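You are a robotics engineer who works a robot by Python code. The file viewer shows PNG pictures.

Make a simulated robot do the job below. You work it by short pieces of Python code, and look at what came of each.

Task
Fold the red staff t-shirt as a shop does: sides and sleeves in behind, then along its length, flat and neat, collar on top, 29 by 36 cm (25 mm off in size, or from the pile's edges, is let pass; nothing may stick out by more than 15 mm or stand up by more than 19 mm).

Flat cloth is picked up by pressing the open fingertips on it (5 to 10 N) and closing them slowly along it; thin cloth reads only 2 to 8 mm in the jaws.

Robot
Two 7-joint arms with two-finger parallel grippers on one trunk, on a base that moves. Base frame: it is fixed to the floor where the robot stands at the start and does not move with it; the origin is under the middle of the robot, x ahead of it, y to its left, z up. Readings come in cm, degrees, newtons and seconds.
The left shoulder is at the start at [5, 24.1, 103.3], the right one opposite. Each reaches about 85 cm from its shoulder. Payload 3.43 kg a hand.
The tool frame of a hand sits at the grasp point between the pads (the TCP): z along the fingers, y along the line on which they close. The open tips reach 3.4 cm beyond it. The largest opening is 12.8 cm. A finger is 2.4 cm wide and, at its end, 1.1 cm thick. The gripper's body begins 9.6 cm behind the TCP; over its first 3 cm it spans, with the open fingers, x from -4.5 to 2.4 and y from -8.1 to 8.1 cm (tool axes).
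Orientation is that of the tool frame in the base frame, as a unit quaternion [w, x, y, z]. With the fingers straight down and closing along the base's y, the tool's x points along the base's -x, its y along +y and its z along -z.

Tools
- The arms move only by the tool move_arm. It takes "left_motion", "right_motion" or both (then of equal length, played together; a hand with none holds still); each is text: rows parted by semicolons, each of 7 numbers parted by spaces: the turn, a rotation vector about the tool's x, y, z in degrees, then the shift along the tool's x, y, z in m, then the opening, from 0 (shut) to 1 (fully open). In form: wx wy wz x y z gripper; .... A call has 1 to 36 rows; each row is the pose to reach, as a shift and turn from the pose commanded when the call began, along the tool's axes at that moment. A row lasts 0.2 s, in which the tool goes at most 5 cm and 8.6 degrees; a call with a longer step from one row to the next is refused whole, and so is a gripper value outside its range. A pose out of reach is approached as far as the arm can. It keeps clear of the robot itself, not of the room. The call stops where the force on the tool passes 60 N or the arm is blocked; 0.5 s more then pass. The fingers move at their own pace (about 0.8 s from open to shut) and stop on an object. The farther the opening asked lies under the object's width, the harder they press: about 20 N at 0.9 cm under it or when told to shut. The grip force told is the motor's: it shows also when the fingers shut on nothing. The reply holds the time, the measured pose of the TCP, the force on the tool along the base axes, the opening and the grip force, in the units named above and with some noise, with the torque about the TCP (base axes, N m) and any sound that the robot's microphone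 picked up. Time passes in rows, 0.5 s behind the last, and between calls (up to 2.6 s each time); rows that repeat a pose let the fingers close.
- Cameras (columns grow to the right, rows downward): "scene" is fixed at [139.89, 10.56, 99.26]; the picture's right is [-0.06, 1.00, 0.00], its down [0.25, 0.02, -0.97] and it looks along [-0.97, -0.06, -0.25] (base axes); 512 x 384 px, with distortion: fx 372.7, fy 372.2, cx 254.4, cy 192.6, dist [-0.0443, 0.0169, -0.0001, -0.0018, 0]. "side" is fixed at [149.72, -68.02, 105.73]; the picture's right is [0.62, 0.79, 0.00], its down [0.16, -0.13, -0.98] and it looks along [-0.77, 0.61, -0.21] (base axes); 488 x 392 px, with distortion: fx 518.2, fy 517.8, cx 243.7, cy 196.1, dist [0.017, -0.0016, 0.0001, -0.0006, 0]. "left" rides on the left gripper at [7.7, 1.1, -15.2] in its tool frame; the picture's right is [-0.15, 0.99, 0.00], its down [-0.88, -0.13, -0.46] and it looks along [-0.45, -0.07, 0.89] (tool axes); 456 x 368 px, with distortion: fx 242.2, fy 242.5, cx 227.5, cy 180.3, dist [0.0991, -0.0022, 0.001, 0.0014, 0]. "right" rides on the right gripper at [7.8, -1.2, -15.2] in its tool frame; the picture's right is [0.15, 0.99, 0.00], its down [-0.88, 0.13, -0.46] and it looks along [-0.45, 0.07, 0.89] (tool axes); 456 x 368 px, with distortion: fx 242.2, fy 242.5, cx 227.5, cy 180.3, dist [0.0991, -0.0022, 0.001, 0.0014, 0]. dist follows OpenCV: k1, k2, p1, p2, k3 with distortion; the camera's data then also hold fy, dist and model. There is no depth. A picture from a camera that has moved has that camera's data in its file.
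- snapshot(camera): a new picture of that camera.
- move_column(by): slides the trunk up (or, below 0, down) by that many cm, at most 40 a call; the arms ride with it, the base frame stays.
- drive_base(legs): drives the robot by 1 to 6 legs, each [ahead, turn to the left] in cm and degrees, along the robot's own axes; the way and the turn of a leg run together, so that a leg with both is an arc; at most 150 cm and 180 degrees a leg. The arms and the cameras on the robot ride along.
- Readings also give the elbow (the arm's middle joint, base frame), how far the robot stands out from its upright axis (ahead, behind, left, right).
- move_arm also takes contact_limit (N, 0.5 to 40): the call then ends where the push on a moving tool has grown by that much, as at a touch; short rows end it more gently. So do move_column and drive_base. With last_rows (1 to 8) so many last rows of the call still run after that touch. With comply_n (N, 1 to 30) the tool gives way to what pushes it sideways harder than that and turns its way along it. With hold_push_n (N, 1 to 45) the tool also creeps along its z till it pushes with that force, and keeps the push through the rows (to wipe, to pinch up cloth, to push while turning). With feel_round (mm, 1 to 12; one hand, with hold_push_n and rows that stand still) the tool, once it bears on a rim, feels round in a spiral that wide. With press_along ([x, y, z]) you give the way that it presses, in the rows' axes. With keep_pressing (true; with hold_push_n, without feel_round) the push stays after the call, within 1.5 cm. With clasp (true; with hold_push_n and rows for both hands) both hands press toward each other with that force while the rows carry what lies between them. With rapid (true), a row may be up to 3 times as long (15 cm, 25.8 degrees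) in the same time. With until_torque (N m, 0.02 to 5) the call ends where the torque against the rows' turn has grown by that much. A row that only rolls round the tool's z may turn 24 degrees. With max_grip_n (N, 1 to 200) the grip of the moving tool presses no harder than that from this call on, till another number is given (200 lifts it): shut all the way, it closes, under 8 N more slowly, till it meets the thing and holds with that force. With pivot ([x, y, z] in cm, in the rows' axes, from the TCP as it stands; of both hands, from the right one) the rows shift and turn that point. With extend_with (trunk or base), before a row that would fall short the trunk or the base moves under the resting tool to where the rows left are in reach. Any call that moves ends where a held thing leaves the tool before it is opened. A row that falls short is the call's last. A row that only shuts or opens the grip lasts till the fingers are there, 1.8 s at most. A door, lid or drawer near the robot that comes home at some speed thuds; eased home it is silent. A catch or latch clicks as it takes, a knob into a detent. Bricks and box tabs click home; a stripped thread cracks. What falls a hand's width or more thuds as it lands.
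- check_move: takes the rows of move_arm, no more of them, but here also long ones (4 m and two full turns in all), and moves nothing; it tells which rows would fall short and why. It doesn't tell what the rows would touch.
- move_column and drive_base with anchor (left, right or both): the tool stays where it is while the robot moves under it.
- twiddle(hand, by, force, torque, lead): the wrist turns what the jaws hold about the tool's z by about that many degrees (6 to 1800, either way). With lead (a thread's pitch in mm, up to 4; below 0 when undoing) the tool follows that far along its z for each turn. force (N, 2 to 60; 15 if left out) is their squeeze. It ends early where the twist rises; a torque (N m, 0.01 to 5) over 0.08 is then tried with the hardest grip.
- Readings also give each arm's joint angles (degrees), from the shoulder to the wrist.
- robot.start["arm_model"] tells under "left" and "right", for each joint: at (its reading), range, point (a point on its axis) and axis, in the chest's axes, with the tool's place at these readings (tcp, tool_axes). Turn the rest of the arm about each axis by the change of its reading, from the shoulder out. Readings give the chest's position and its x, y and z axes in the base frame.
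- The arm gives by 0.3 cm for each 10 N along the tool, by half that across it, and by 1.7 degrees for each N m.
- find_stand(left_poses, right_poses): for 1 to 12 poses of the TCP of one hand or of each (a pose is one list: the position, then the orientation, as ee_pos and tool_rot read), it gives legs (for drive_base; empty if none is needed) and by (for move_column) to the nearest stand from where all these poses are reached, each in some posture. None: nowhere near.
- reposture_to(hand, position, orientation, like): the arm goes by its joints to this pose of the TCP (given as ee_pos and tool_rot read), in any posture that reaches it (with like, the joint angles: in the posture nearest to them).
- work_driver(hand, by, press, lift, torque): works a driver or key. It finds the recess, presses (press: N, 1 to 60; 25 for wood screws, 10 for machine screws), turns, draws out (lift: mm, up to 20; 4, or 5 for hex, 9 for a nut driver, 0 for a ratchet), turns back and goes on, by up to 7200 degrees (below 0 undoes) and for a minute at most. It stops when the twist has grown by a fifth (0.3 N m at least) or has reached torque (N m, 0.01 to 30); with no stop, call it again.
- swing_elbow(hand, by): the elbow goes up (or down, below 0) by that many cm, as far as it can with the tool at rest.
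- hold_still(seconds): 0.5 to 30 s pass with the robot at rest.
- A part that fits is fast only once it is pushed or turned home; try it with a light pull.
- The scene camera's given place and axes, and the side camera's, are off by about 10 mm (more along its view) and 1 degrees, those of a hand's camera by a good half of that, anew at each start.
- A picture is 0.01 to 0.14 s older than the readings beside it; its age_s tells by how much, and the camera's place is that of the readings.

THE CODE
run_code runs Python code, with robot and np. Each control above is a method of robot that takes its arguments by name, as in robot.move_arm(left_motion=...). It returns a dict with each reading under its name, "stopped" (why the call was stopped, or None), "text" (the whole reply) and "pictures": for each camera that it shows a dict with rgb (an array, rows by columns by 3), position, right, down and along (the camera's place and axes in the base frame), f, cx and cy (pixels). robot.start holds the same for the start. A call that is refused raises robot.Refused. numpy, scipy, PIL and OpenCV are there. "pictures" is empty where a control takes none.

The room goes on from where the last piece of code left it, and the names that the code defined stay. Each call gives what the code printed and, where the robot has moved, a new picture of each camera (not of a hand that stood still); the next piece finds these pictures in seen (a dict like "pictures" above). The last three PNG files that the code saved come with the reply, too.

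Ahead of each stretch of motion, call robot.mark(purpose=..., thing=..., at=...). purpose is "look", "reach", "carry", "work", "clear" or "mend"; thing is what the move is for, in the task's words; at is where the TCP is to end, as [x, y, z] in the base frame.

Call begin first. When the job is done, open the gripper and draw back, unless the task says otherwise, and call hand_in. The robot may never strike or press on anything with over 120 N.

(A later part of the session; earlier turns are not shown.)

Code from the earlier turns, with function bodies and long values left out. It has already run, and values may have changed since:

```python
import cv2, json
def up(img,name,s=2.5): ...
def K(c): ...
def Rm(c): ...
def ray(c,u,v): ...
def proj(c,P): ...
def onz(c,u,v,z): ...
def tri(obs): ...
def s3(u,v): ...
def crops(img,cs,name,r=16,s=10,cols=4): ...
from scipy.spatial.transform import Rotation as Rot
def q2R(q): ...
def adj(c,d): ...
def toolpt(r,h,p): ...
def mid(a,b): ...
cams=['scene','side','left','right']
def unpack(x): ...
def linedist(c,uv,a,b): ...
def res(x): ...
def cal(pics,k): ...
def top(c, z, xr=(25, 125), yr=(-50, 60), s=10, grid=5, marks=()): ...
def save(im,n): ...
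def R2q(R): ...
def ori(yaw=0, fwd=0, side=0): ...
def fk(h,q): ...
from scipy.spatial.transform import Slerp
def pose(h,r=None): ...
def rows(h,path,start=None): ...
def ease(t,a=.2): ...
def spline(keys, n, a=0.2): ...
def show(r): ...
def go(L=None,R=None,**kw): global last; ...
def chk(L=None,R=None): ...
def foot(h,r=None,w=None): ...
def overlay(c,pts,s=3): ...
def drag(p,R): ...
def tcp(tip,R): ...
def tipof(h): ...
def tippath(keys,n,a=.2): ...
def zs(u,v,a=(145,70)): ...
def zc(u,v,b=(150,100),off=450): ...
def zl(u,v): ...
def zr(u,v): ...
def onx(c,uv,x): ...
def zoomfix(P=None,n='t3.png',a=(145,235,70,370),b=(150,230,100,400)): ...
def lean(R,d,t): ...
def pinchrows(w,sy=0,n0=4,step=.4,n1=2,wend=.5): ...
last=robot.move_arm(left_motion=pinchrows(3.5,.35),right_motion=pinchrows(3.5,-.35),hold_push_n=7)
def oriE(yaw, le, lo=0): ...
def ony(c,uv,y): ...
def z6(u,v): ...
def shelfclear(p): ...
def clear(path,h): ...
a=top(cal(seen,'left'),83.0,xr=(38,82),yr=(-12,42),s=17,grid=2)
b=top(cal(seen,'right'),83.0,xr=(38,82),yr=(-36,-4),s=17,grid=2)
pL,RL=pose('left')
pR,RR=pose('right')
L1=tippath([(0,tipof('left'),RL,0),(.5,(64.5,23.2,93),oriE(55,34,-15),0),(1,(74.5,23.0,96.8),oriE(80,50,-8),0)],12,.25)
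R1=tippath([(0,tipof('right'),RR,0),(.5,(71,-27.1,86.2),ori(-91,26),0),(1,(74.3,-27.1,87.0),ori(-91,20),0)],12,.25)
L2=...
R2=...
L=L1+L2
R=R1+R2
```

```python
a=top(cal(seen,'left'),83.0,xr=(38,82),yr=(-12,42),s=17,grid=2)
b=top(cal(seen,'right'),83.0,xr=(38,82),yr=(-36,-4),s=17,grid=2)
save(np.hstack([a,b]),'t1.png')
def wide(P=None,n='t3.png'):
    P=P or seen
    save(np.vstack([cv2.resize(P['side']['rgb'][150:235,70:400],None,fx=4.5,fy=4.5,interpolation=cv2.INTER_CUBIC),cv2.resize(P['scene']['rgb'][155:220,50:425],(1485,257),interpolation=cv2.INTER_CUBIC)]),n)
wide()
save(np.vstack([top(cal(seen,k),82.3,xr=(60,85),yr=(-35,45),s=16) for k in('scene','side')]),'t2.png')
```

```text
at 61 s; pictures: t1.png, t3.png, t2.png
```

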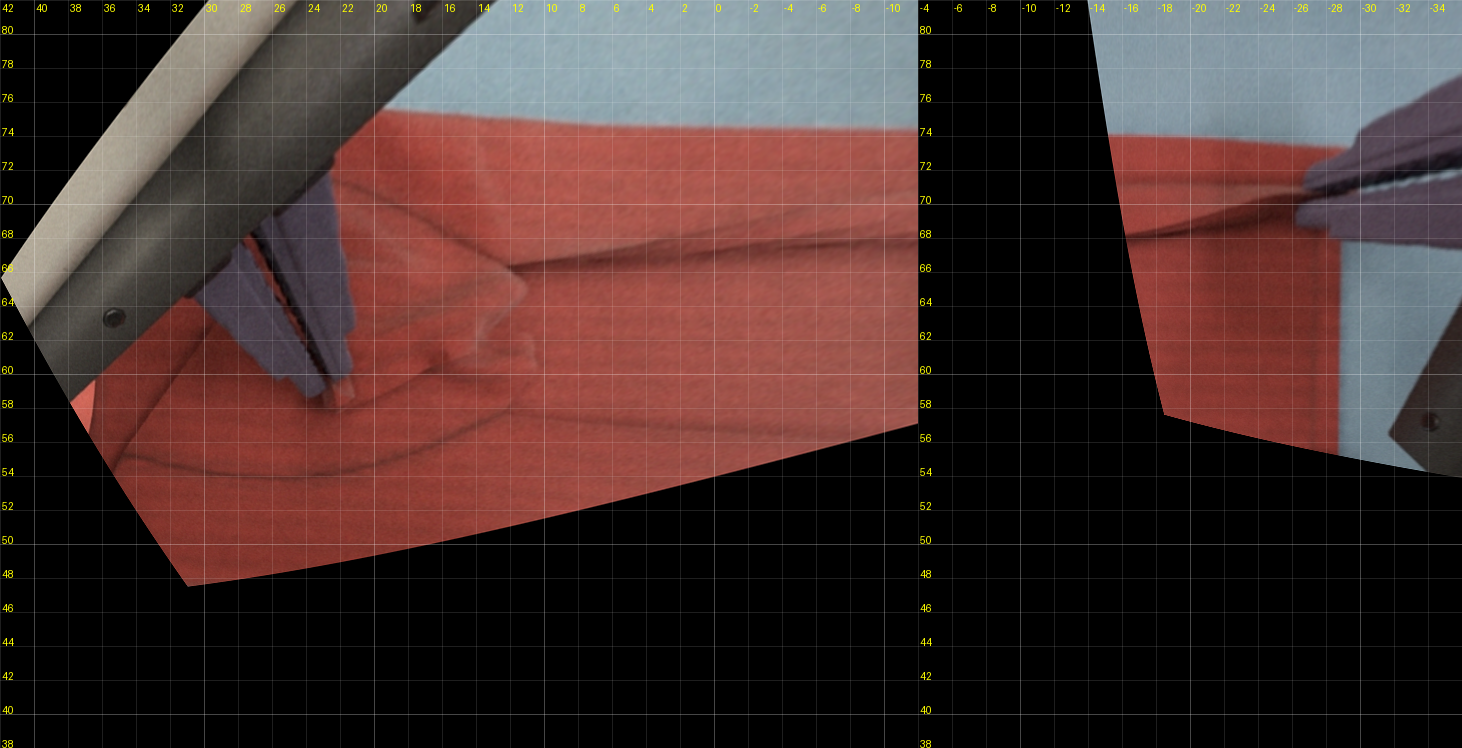

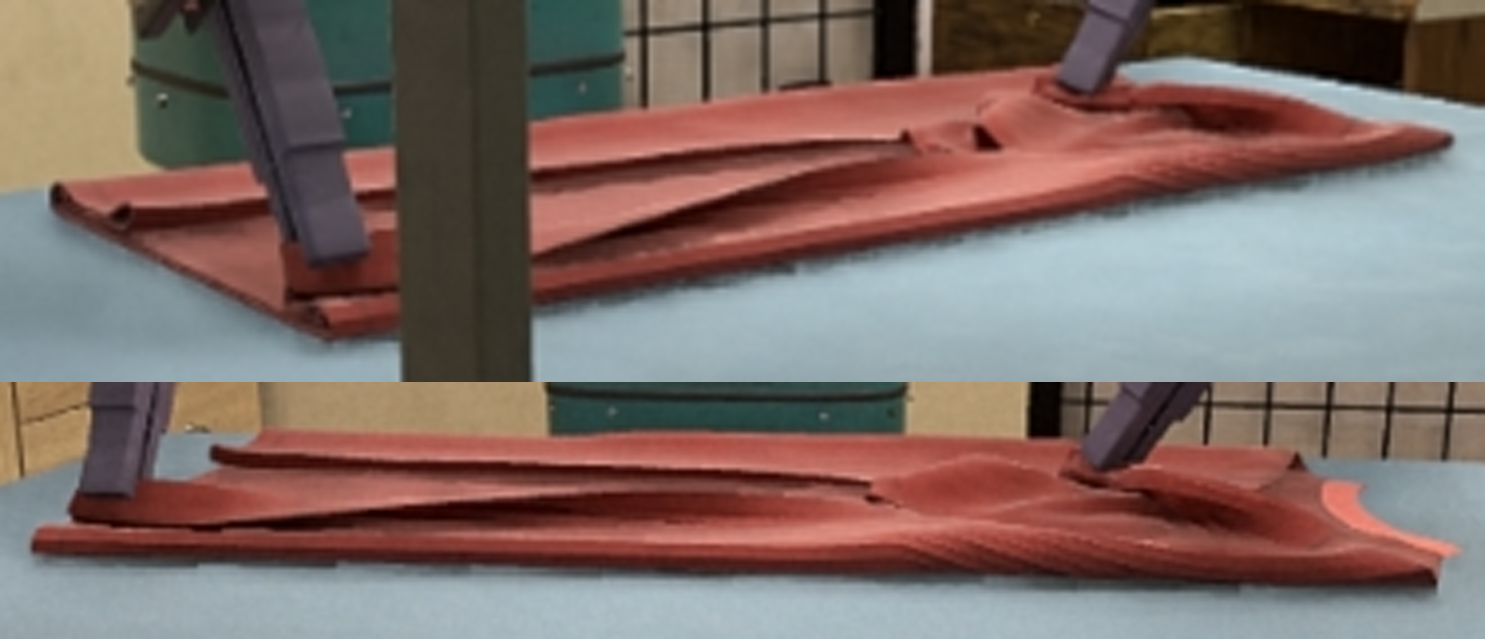

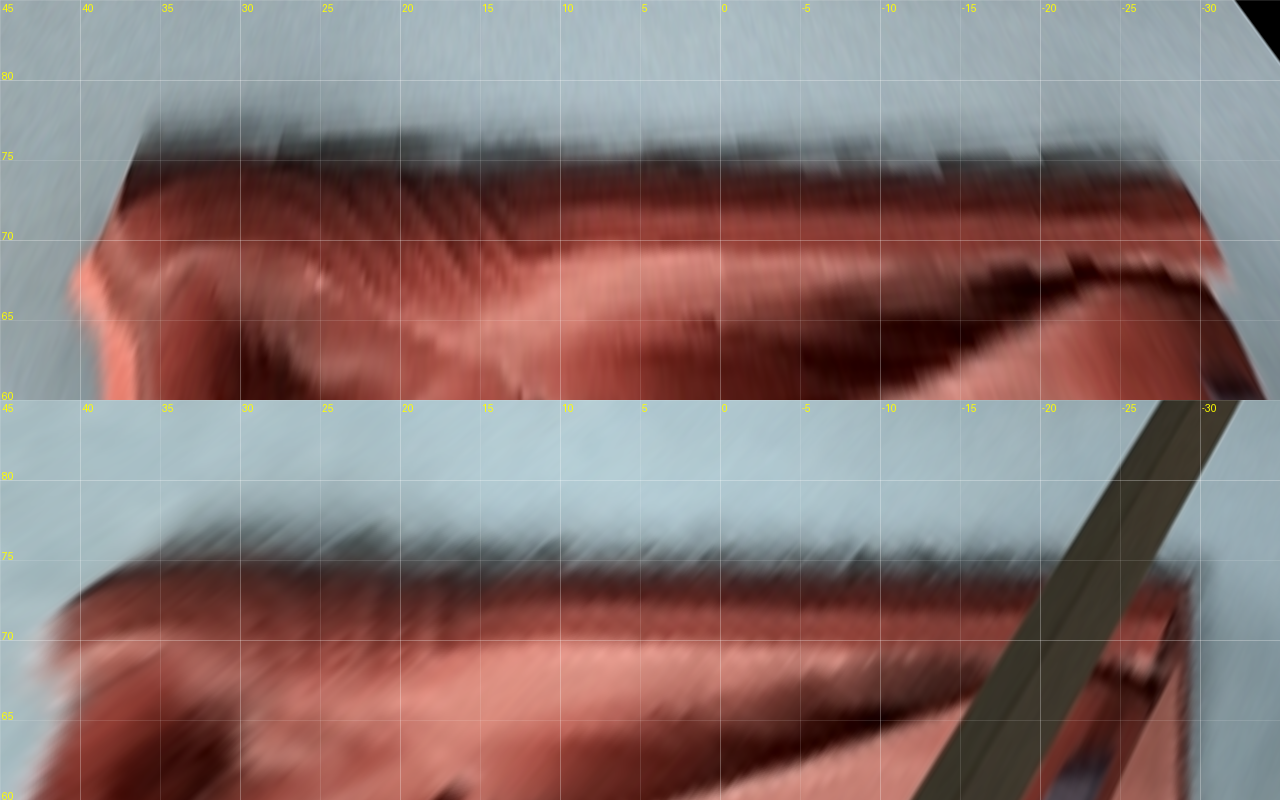

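```python
pL,RL=pose('left');pR,RR=pose('right')
tl=tipof('left');tr=tipof('right');print(tl,tr)
no=np.array([-.55,.835,0])
L=tippath([(0,tl,RL,.4),(.35,tl+2.2*no+[0,0,.4],oriE(33,12,-14),4.4),(1,tl+3.2*no+[0,0,3.5],oriE(33,0,-5),4.4)],20,.1)
R=tippath([(0,tr,RR,.4),(.33,tr+[-1.8,0,.5],ori(-91,15),4.4),(.5,(67.8,-27,83.5),ori(-91,0),4.4),(.85,(62.3,-27,83.35),ori(-91,0),4.4),(1,(61,-26.5,87),ori(-91,0),4.4)],20,.1)
robot.mark(purpose='clear',thing='red staff t-shirt: let go of far side and brush its edge flat',at=list(L[-1][0]))
r=go(L,R)
```

```text
[59.79187443 23.81439461 84.55807892] [ 69.88789293 -27.02199813  83.97424585]
t 65.5 stopped None
left [57.92, 26.75, 91.43] z [ 0.05 -0.08 -1.  ] F [0.6, -1.3, -0.2] w 4.22 gf 0.0 q [109.0, 66.9, -88.4, 121.1, -73.2, 97.2, -90.4] el [39.0, 51.8, 108.0]
right [61.0, -26.52, 90.45] z [-0.  0. -1.] F [0.0, -1.9, -0.6] w 4.36 gf 0.1 q [129.8, 55.3, -118.5, 112.8, -68.0, 87.1, -37.6] el [40.8, -48.7, 114.8]
chest [20.66, -0.02, 103.35] base [21.02, 0.2, -0.2]
  > left joints allow a turn about the tool's z of: [80.0, -260.0]
  > right joints allow a turn about the tool's z of: [220.0, -130.0]
at 65 s; pictures: scene, right, left, side
```

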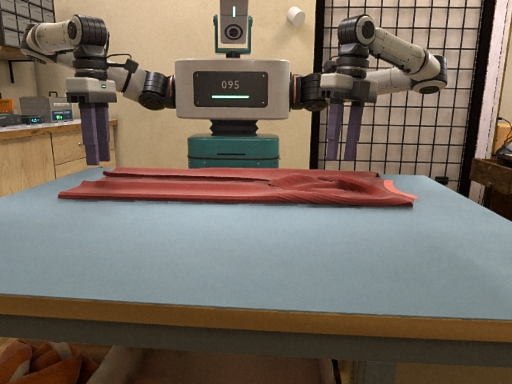

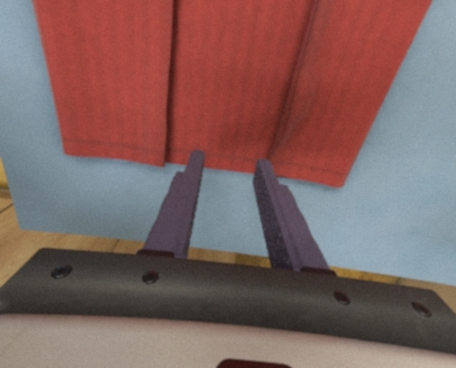

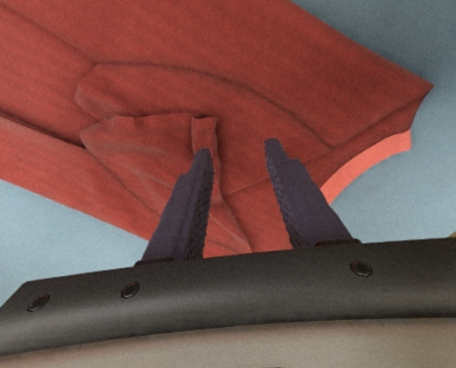

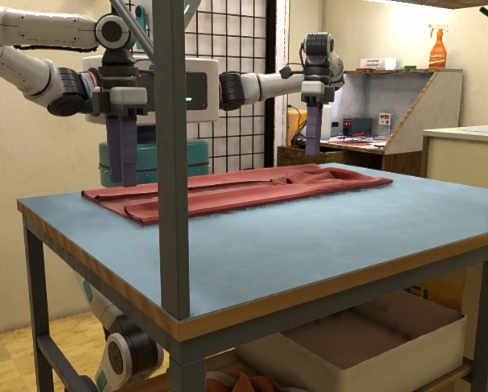

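```python
a=top(cal(seen,'left'),83.5,xr=(40,82),yr=(-2,44),s=18,grid=2)
b=top(cal(seen,'right'),83.0,xr=(40,82),yr=(-36,-4),s=18,grid=2)
save(np.hstack([a,b]),'t1.png')
wide()
save(np.vstack([cv2.resize(seen['side']['rgb'][155:205,250:400],None,fx=10,fy=10,interpolation=cv2.INTER_CUBIC),cv2.resize(seen['scene']['rgb'][162:212,265:415],None,fx=10,fy=10,interpolation=cv2.INTER_CUBIC)]),'t2.png')
```

```text
at 65 s; pictures: t1.png, t3.png, t2.png
```

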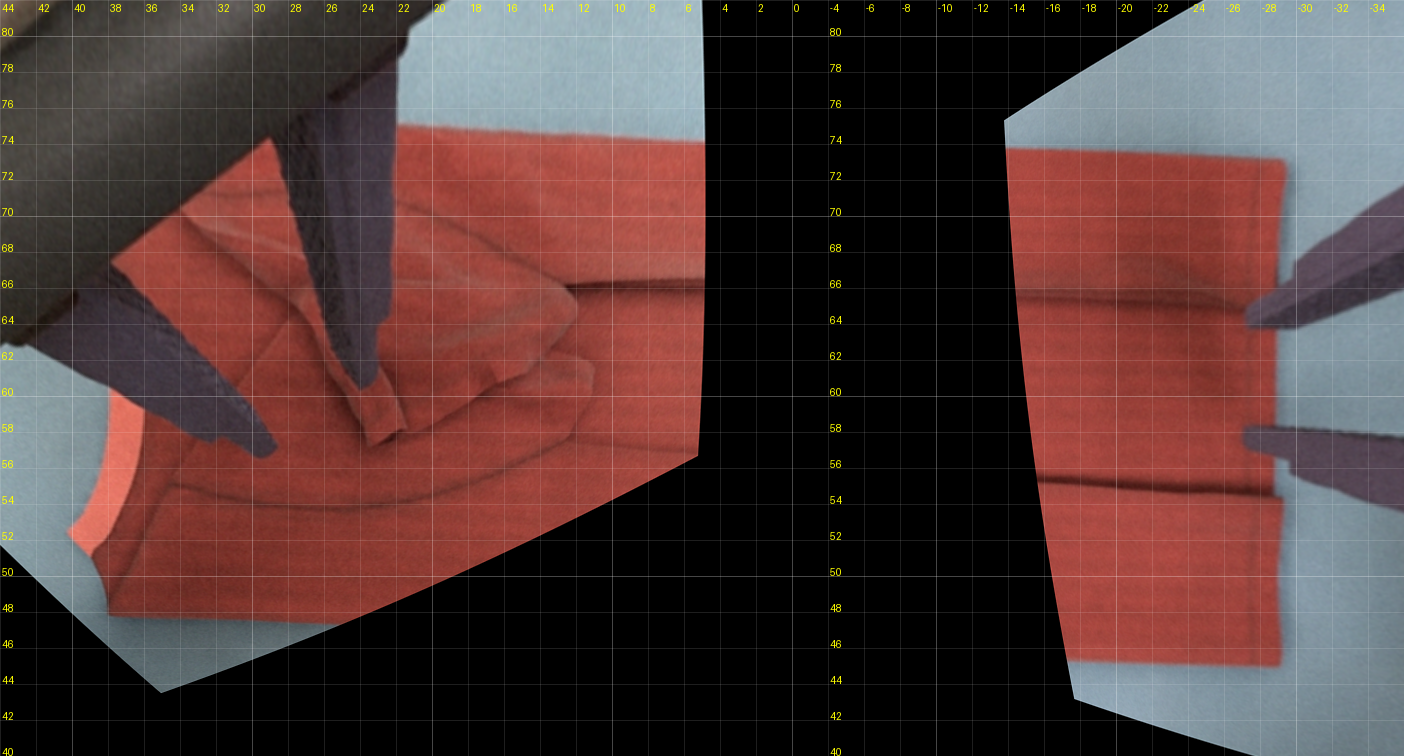

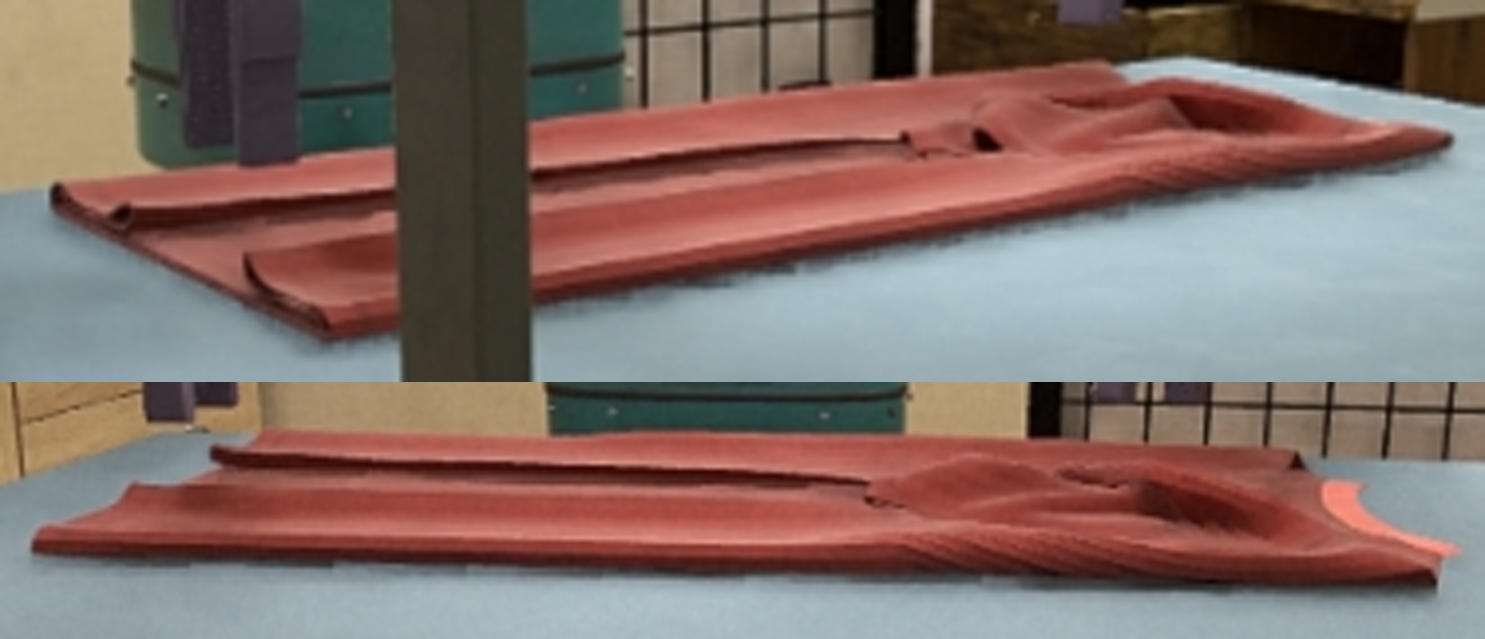

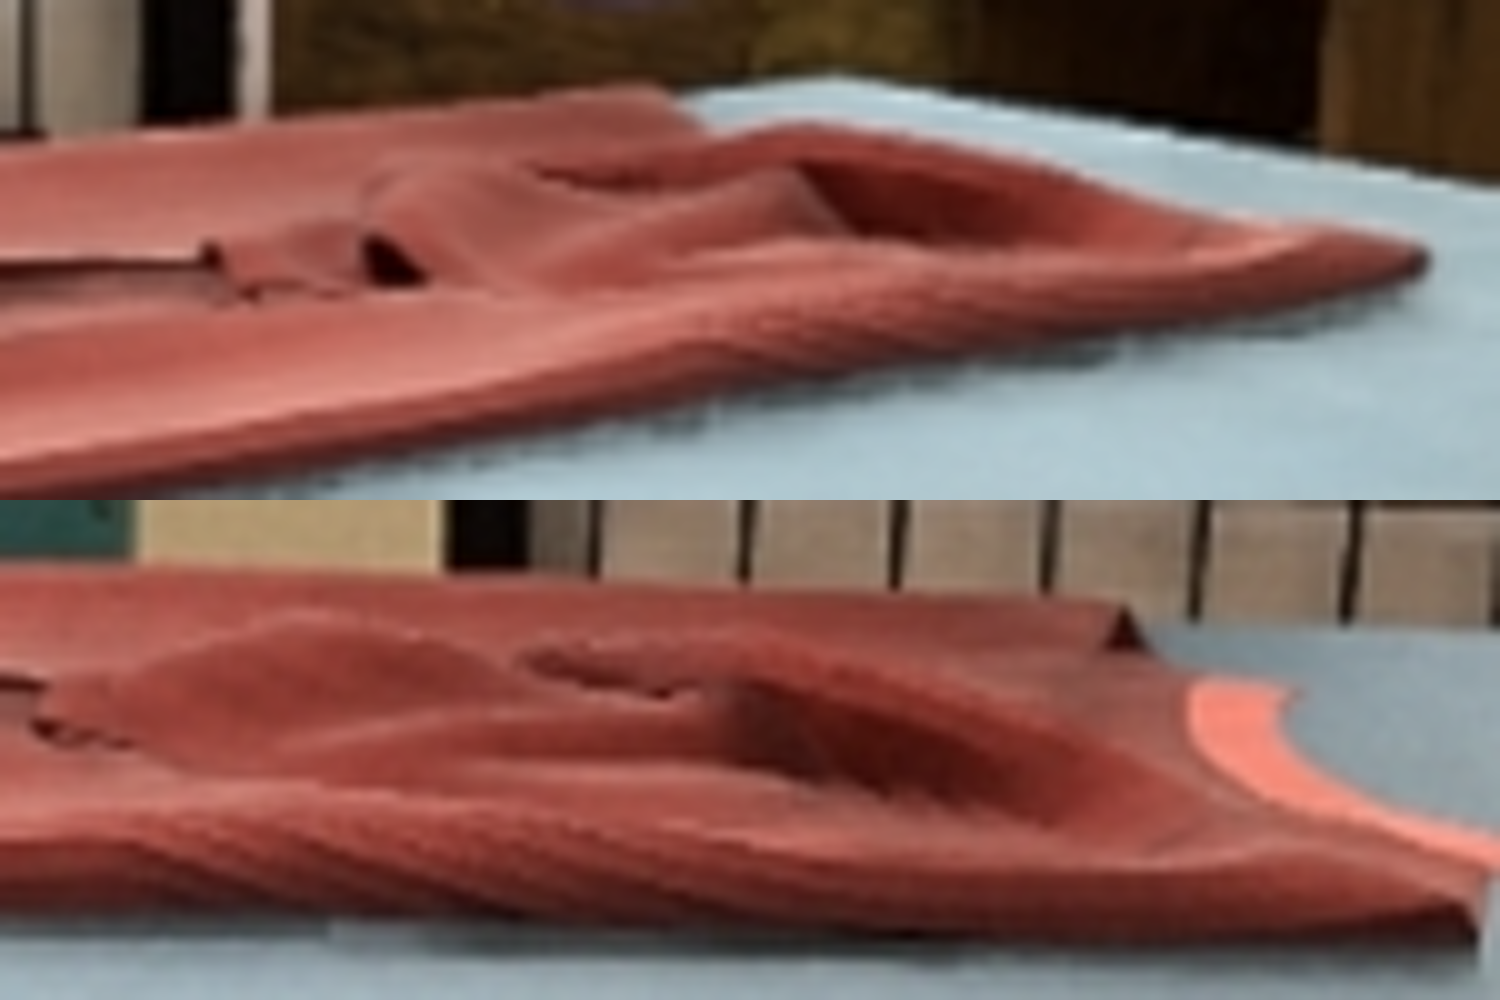

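```python
Cc={k:cal(seen,k) for k in cams}
def s10(u,v): return (250+(u+.5)/10-.5,155+(v+.5)/10-.5)
def c10(u,v): return (265+(u+.5)/10-.5,162+(v-500+.5)/10-.5)
for n,o in {'bulge':[('side',s10(440,152)),('scene',c10(320,612))],'edgetop':[('side',s10(810,123)),('scene',c10(760,635))],'ridge2':[('side',s10(785,170)),('scene',c10(735,680))],'nearcorner':[('side',s10(655,85)),('scene',c10(1125,600))],'farcorner':[('side',s10(1425,250)),('scene',c10(1465,905))]}.items():
    p,e=tri([(Cc[k],*uv) for k,uv in o]);print(n,p.round(1),e)
print('near corner, left cam',onz(Cc['left'],433,87,83).round(1),'collar',onz(Cc['left'],411,149,82.6).round(1))
print('hem',[onz(Cc['right'],u,v,82.8).round(1) for u,v in[(64,154),(165,165),(225,168),(341,186)]])
save(top(Cc['scene'],82.6,xr=(45,80),yr=(25,46),s=25,grid=2),'t1.png')
```

```text
bulge [61.6 16.8 85.6] [array([0. , 0.2]), array([ 0. , -0.2])]
edgetop [65.5 25.4 86. ] [array([0. , 0.2]), array([ 0. , -0.2])]
ridge2 [65.1 25.  84.9] [array([-0. , -0.1]), array([-0. ,  0.2])]
nearcorner [48.6 37.6 83.8] [array([-0., -0.]), array([-0.,  0.])]
farcorner [75.5 36.2 83.3] [array([0. , 0.1]), array([ 0. , -0.1])]
near corner, left cam [47.9 38.4 83. ] collar [52.5 41.  82.6]
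hem [array([ 44.8, -29.2,  82.8]), array([ 54.5, -29.2,  82.8]), array([ 60.7, -28.8,  82.8]), array([ 73.1, -29.4,  82.8])]
at 65 s; pictures: t1.png
```

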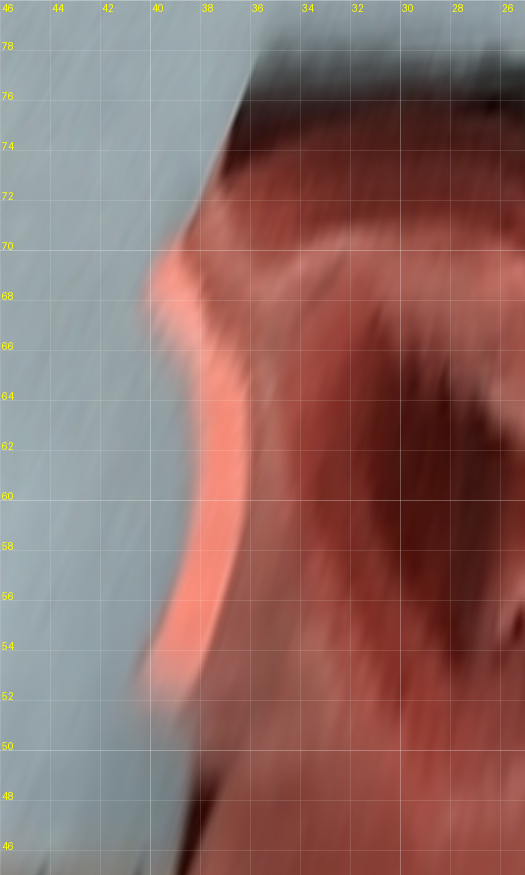

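```python
pL,RL=pose('left');tl=tipof('left')
def spreadpose(anchor,d,w,zmove,yaw):
    # anchor: lowest corner of the resting finger; d: horizontal sweep direction (tool +y)
    a=min(np.degrees(np.arcsin(min(1,(zmove-anchor[2])/(w+1.1)))),13)
    R=lean(ori(yaw),d,a)
    tip=np.array(anchor)+R[:,1]*(w/2+1.1)
    return tip,R
yaw=105;d=ori(yaw)[:,1];print(d)
A=np.array([72.3,19.6,82.38])
t0,R0=spreadpose(A,d,1.6,83.45,yaw)
L=tippath([(0,tl,RL,4.3),(.55,(68,21.5,88),lean(ori(85),d,5),2.2),(.8,t0+[0,0,2.6],R0,1.6),(1,t0,R0,1.6)],18,.15)
for w in list(np.linspace(1.6,12.8,15)[1:])+[12.8]:
    t,Rr=spreadpose(A,d,w,83.45,yaw);L.append((tcp(t,Rr),Rr,w))
for dz in (1.2,3):
    L.append((tcp(t+[0,0,dz],Rr),Rr,12.8))
print(clear(L,'left').min(),t+Rr[:,1]*6.4)
chk(L)
```

```text
[-0.96592583 -0.25881905  0.        ]
3.9 [58.91347028 16.01309017 83.45      ]
every row is in reach
at 65 s; pictures: scene, side
```

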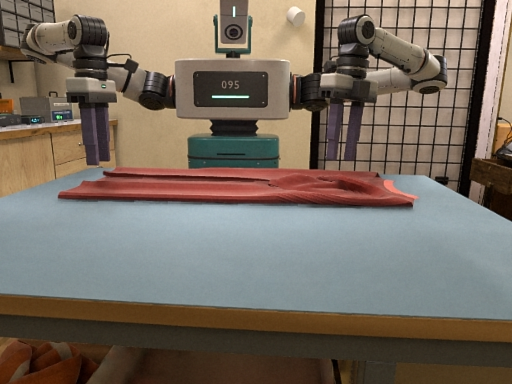

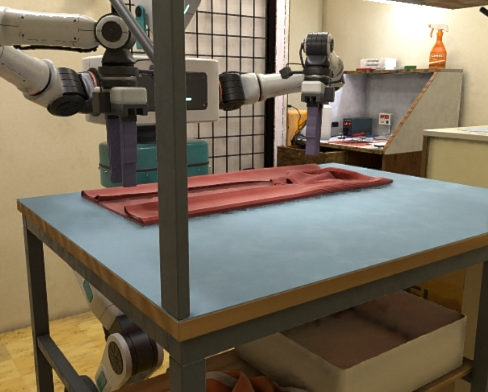

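```python
robot.mark(purpose='work',thing='red staff t-shirt: smooth the far sleeve',at=list(L[-1][0]))
r=go(L)
def snap(*ks): return {k:robot.snapshot(camera=k)['pictures'][k] for k in ks}
def z10(P,n='t2.png'):
    save(np.vstack([cv2.resize(P['side']['rgb'][155:205,250:400],None,fx=10,fy=10,interpolation=cv2.INTER_CUBIC),cv2.resize(P['scene']['rgb'][162:212,265:415],None,fx=10,fy=10,interpolation=cv2.INTER_CUBIC)]),n)
now=snap('scene','side','left');z10(now)
save(top(cal(now,'left'),83.5,xr=(44,82),yr=(2,44),s=20,grid=2),'t1.png')
```

```text
t 72.9 stopped None
left [65.24, 17.75, 89.38] z [-0.07 -0.02 -1.  ] F [0.2, -0.6, -0.6] w 12.8 gf 0.2 q [108.5, 40.4, -97.1, 98.8, -71.2, 94.1, -16.8] el [49.5, 42.6, 110.9]
right [61.01, -26.51, 90.44] z [-0.  0. -1.] F [0.6, -1.2, -0.2] w 4.36 gf 0.2 q [129.9, 55.3, -118.4, 112.7, -67.9, 87.2, -37.6] el [40.8, -48.7, 114.8]
chest [20.65, -0.01, 103.25] base [21.01, 0.2, -0.2]
  > left joints allow a turn about the tool's z of: [150.0, -210.0]
at 73 s; pictures: scene, left, side, t2.png, t1.png
```

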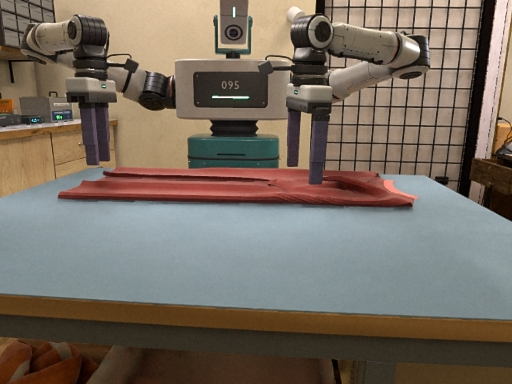

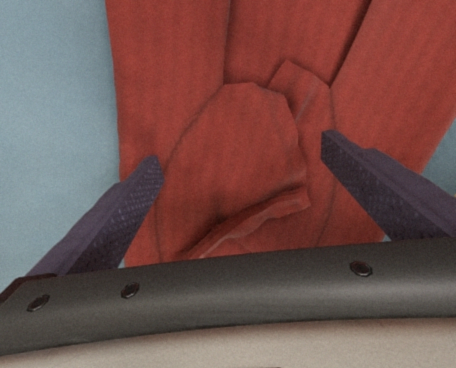

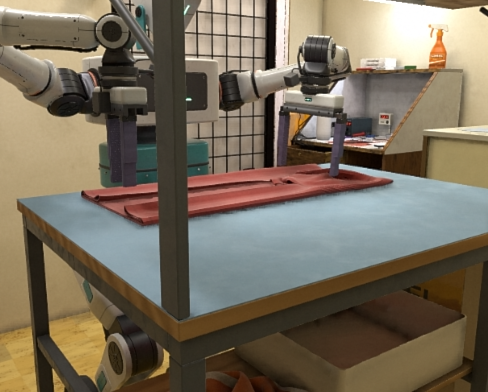

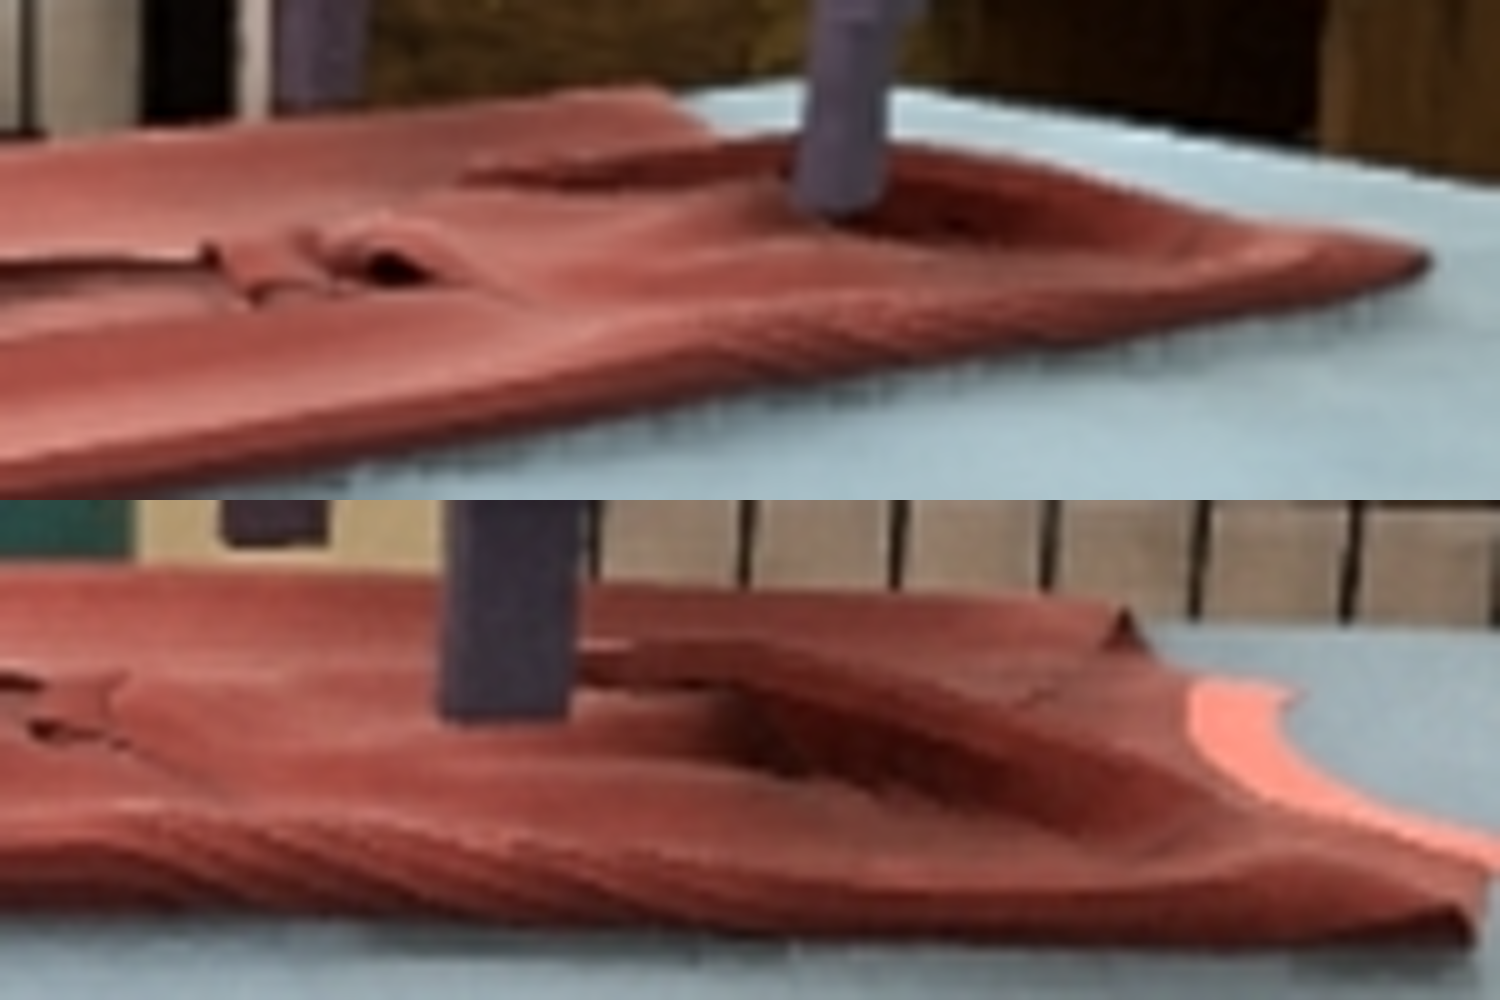

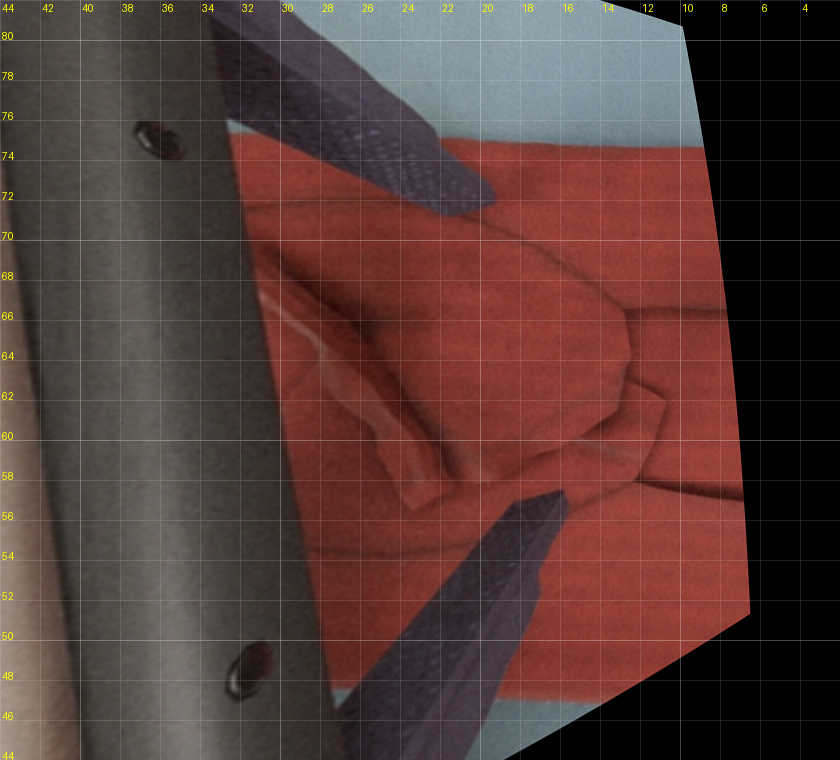

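```python
pL,RL=pose('left');tl=tipof('left')
Ry=ori(124)
L=tippath([(0,tl,RL,12.8),(.22,(64,19.3,85.8),Ry,5.6),(.36,(63.4,20.3,83.55),Ry,5.6),(.6,(61.3,25.2,83.35),Ry,5.6),(.86,(59.2,30.8,83.15),Ry,5.6),(1,(58.3,32.5,87),Ry,5.6)],24,.1)
robot.mark(purpose='work',thing='red staff t-shirt: smooth the far sleeve',at=list(L[-1][0]))
r=go(L)
now=snap('scene','side','left');z10(now)
save(top(cal(now,'left'),83.2,xr=(44,82),yr=(10,50),s=20,grid=2),'t1.png')
```

```text
t 78.2 stopped None
left [58.37, 32.46, 90.42] z [ 0.  0. -1.] F [-0.3, -1.1, -0.6] w 5.54 gf 0.1 q [117.0, 70.6, -100.2, 117.0, -75.3, 99.7, -9.0] el [36.8, 52.6, 108.5]
right [61.02, -26.52, 90.44] z [-0.  0. -1.] F [0.5, -1.3, -0.4] w 4.36 gf 0.0 q [129.9, 55.3, -118.4, 112.7, -67.9, 87.2, -37.6] el [40.8, -48.7, 114.8]
chest [20.66, -0.02, 103.28] base [21.02, 0.2, -0.2]
  > left joints allow a turn about the tool's z of: [160.0, -180.0]
at 78 s; pictures: scene, left, side, t2.png, t1.png
```

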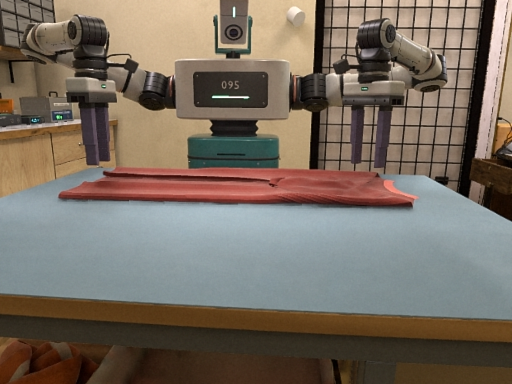

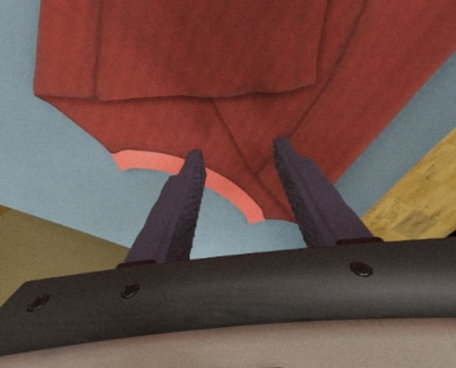

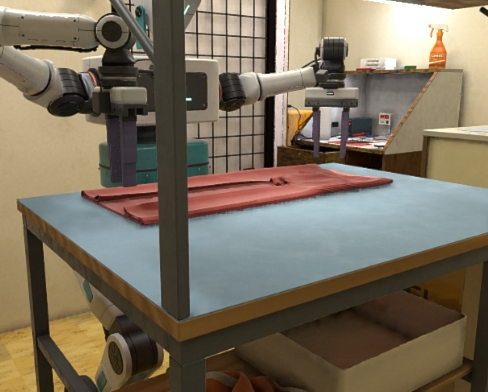

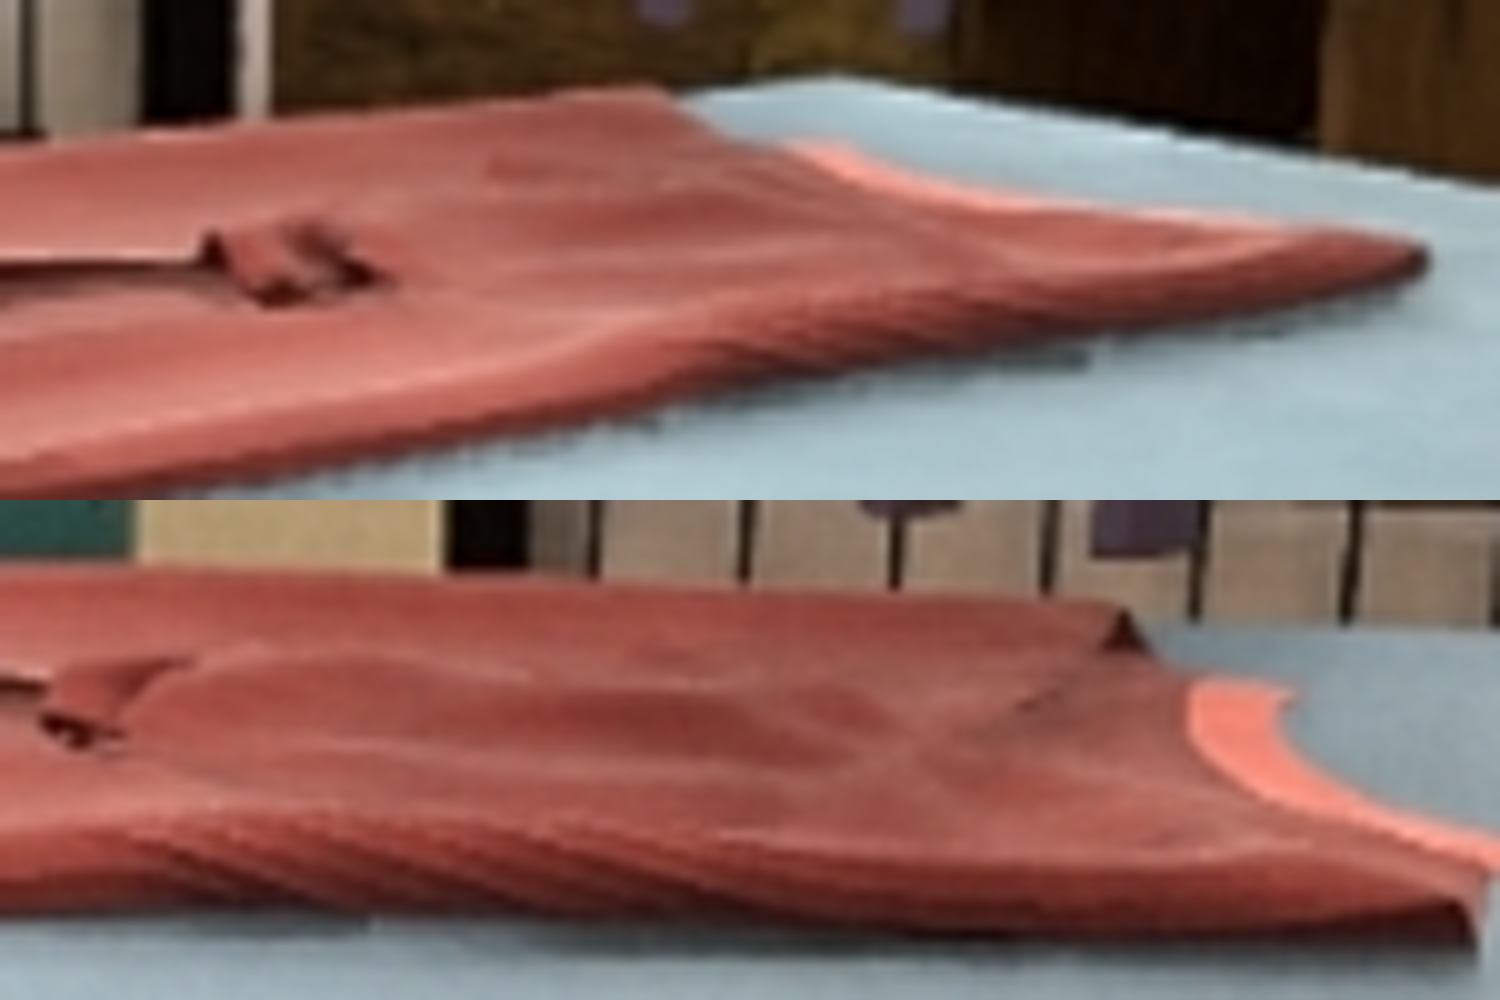

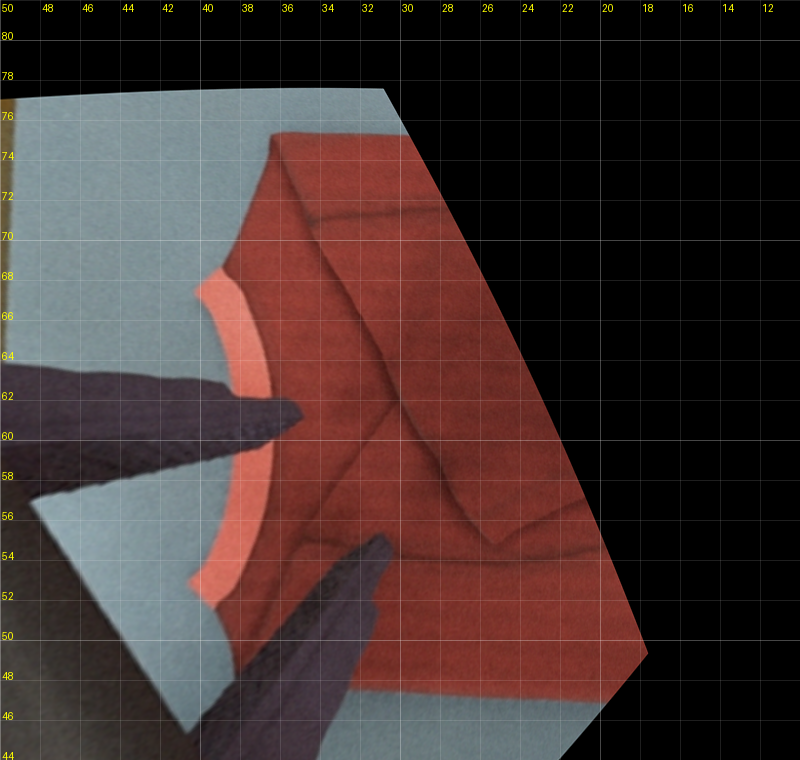

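```python
def Tb(x,y,th):
    T=np.eye(4);T[:3,:3]=Rot.from_euler('z',th,degrees=True).as_matrix();T[:2,3]=[x,y];return T
def emu(path,stand):
    T=Tb(*last['robot x, y, heading'])@np.linalg.inv(Tb(*stand))
    return [(T[:3,:3]@p+T[:3,3],T[:3,:3]@R,g) for p,R,g in path]
def rows_long(h,path):
    p0,R0=pose(h);out=[]
    for p,R,g in path:
        w=Rot.from_matrix(R0.T@R).as_rotvec(degrees=True);s=R0.T@(p-p0)/100
        out.append(' '.join(f'{v:.3f}' for v in w)+' '+' '.join(f'{v:.5f}' for v in s)+f' {np.clip(g/12.8,0,1):.4f}')
    return '; '.join(out)
def oq(yaw,lx,ly):
    # ridge lean lx (fingers toward +x), then lean ly about the ridge (fingers toward +y)
    return ori(yaw,lx,ly)
YW=177.8
def foldpaths(N0,F0,N1,F1,n=30,lN=-30,lF=25,lx=32):
    out=[]
    for P0_,P1_,le,isN in((N0,N1,lN,True),(F0,F1,lF,False)):
        P0_=np.array(P0_,float);P1_=np.array(P1_,float)
        m=(P0_+P1_)/2;h=(P0_-P1_)/2;h[2]=0;r=np.linalg.norm(h)
        keys=[]
        for t,a,b,f in[(0,1,0,0),(.06,.975,.13,0),(.25,.66,.60,.15),(.46,.08,.90,.4),(.6,-.25,.77,.6),(.82,-.72,.36,.9),(1,-1,0,1)]:
            p=m+a*h;p[2]=P0_[2]+(P1_[2]-P0_[2])*t+b*r
            lxx=lx if not isN else lx-(lx-10)*f
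            keys.append((t,p,oq(YW,lxx,le*f),0))
        out.append(tippath(keys,n,.12))
    return out
N0=(50.3,34,83);F0=(74.6,32.5,83);N1=(48.1,-22.4,86);F1=(72.5,-22.7,86)
Lp,Rp=foldpaths(N0,F0,N1,F1,n=24)
print(clear(Lp,'left').min(),clear(Rp,'right').min())
def approach(h,goal,n=4):
    p,R=pose(h);Sl=Slerp([0,1],Rot.from_matrix([R,goal[1]]))
    return [(p+(goal[0]-p)*t,Sl(t).as_matrix(),0) for t in np.arange(1,n+1)/n]
for st in[(13.3,-2.4,38),(15,-1.7,38),(13,-2,45),(11,-3,45)]:
    a=emu(Lp,st);b=emu(Rp,st)
    a=approach('left',a[0])+a;b=approach('right',b[0])+b
    print(st,robot.check_move(left_motion=rows_long('left',a),right_motion=rows_long('right',b))['text'])
```

```text
24.0 5.1
(13.3, -2.4, 38) left hand would fall short: row 22, 23, 24, 25, 26, 27, 28 (row 22: the arm would meet the robot's body; short by 4.0 cm and 3.0 degrees; no clear posture reaches the last pose from here; with extend_with the robot looks for a place from which the rows are in reach)
(15, -1.7, 38) left hand would fall short: row 22, 23, 24, 25, 26, 27, 28 (row 22: the arm would meet the robot's body; short by 3.7 cm and 2.0 degrees; no clear posture reaches the last pose from here; with extend_with the robot looks for a place from which the rows are in reach)
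(13, -2, 45) left hand would fall short: row 20, 21, 22, 23, 24, 25, 26, 27, 28 (row 20: the arm would meet the robot's body; short by 3.4 cm and 2.0 degrees; no clear posture reaches the last pose from here; with extend_with the robot looks for a place from which the rows are in reach)
(11, -3, 45) left hand would fall short: row 19, 20, 21, 22, 23, 24, 25, 26, 27, 28 (row 19: the arm would meet the robot's body; short by 1.1 cm and 1.0 degrees; no clear posture reaches the last pose from here; with extend_with the robot looks for a place from which the rows are in reach)
at 78 s; pictures: scene, side
```

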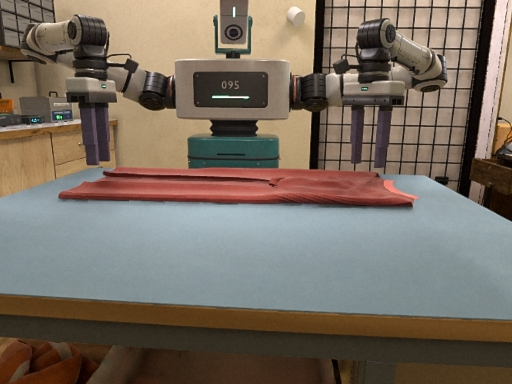

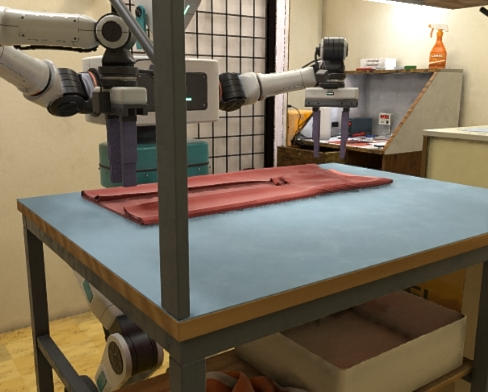

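```python
def foldpaths(N0,F0,N1,F1,n=30,lN=-30,lF=25,lx=32,lxN=10,lxF=32,hh=.9):
    out=[]
    for P0_,P1_,le,l1 in((N0,N1,lN,lxN),(F0,F1,lF,lxF)):
        P0_=np.array(P0_,float);P1_=np.array(P1_,float)
        m=(P0_+P1_)/2;h=(P0_-P1_)/2;h[2]=0;r=np.linalg.norm(h)
        keys=[]
        for t,a,b,f in[(0,1,0,0),(.06,.975,.13,0),(.25,.66,.60,.3),(.46,.08,.90,.7),(.6,-.25,.77,.9),(.82,-.72,.36,1),(1,-1,0,1)]:
            p=m+a*h;p[2]=P0_[2]+(P1_[2]-P0_[2])*t+b*r*hh/.9
            keys.append((t,p,oq(YW,lx+(l1-lx)*f,le*f),0))
        out.append(tippath(keys,n,.12))
    return out
import re
def test(Lp,Rp,st,dz=0):
    a=[(p-[0,0,dz],R,g) for p,R,g in emu(Lp,st)];b=[(p-[0,0,dz],R,g) for p,R,g in emu(Rp,st)]
    a=approach('left',a[0])+a;b=approach('right',b[0])+b
    t=robot.check_move(left_motion=rows_long('left',a),right_motion=rows_long('right',b))['text']
    return re.sub(r'; (no clear|with extend|another).*?\)',')',t)
for lN,lxN in[(-30,0),(-42,0),(-42,-10)]:
    Lp,Rp=foldpaths(N0,F0,N1,F1,n=22,lN=lN,lxN=lxN)
    for st in[(14,0,30),(13,-2,36),(10,0,38),(16,2,25)]:
        print(lN,lxN,st,test(Lp,Rp,st))
```

```text
-30 0 (14, 0, 30) left hand would fall short: row 21, 22, 23, 24, 25, 26 (row 21: the arm would meet the robot's body; short by 2.9 cm and 1.0 degrees)
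-30 0 (13, -2, 36) left hand would fall short: row 20, 21, 22, 23, 24, 25, 26 (row 20: the arm would meet the robot's body; short by 3.8 cm and 1.0 degrees)
-30 0 (10, 0, 38) left hand would fall short: row 16, 17, 18, 19, 20, 21, 22, 23, 24, 25, 26 (row 16: the arm would meet the robot's body; short by 0.4 cm and 0.0 degrees)
-30 0 (16, 2, 25) left hand would fall short: row 22, 23, 24, 25, 26 (row 22: the arm would meet the robot's body; short by 3.6 cm and 0.0 degrees)
-42 0 (14, 0, 30) left hand would fall short: row 23, 24, 25, 26 (row 23: the arm would meet the robot's body; short by 1.5 cm and 0.0 degrees)
-42 0 (13, -2, 36) left hand would fall short: row 22, 23, 24, 25, 26 (row 22: the arm would meet the robot's body; short by 1.7 cm and 0.0 degrees)
-42 0 (10, 0, 38) left hand would fall short: row 19, 20, 21, 22, 23, 24, 25, 26 (row 19: the arm would meet the robot's body; short by 1.7 cm and 1.0 degrees)
-42 0 (16, 2, 25) left hand would fall short: row 24, 25, 26 (row 24: the arm would meet the robot's body; short by 2.7 cm and 0.0 degrees)
-42 -10 (14, 0, 30) left hand would fall short: row 22, 23, 24, 25, 26 (row 22: the arm would meet the robot's body; short by 2.8 cm and 0.0 degrees)
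-42 -10 (13, -2, 36) left hand would fall short: row 20, 21, 22, 23, 24, 25, 26 (row 20: the arm would meet the robot's body; short by 1.7 cm and 1.0 degrees)
-42 -10 (10, 0, 38) left hand would fall short: row 16, 17, 18, 19, 20, 21, 22, 23, 24, 25, 26 (row 16: the arm would meet the robot's body; short by 1.8 cm and 2.0 degrees)
-42 -10 (16, 2, 25) left hand would fall short: row 23, 24, 25, 26 (row 23: the arm would meet the robot's body; short by 2.1 cm and 0.0 degrees)
at 78 s; pictures: scene, side
```

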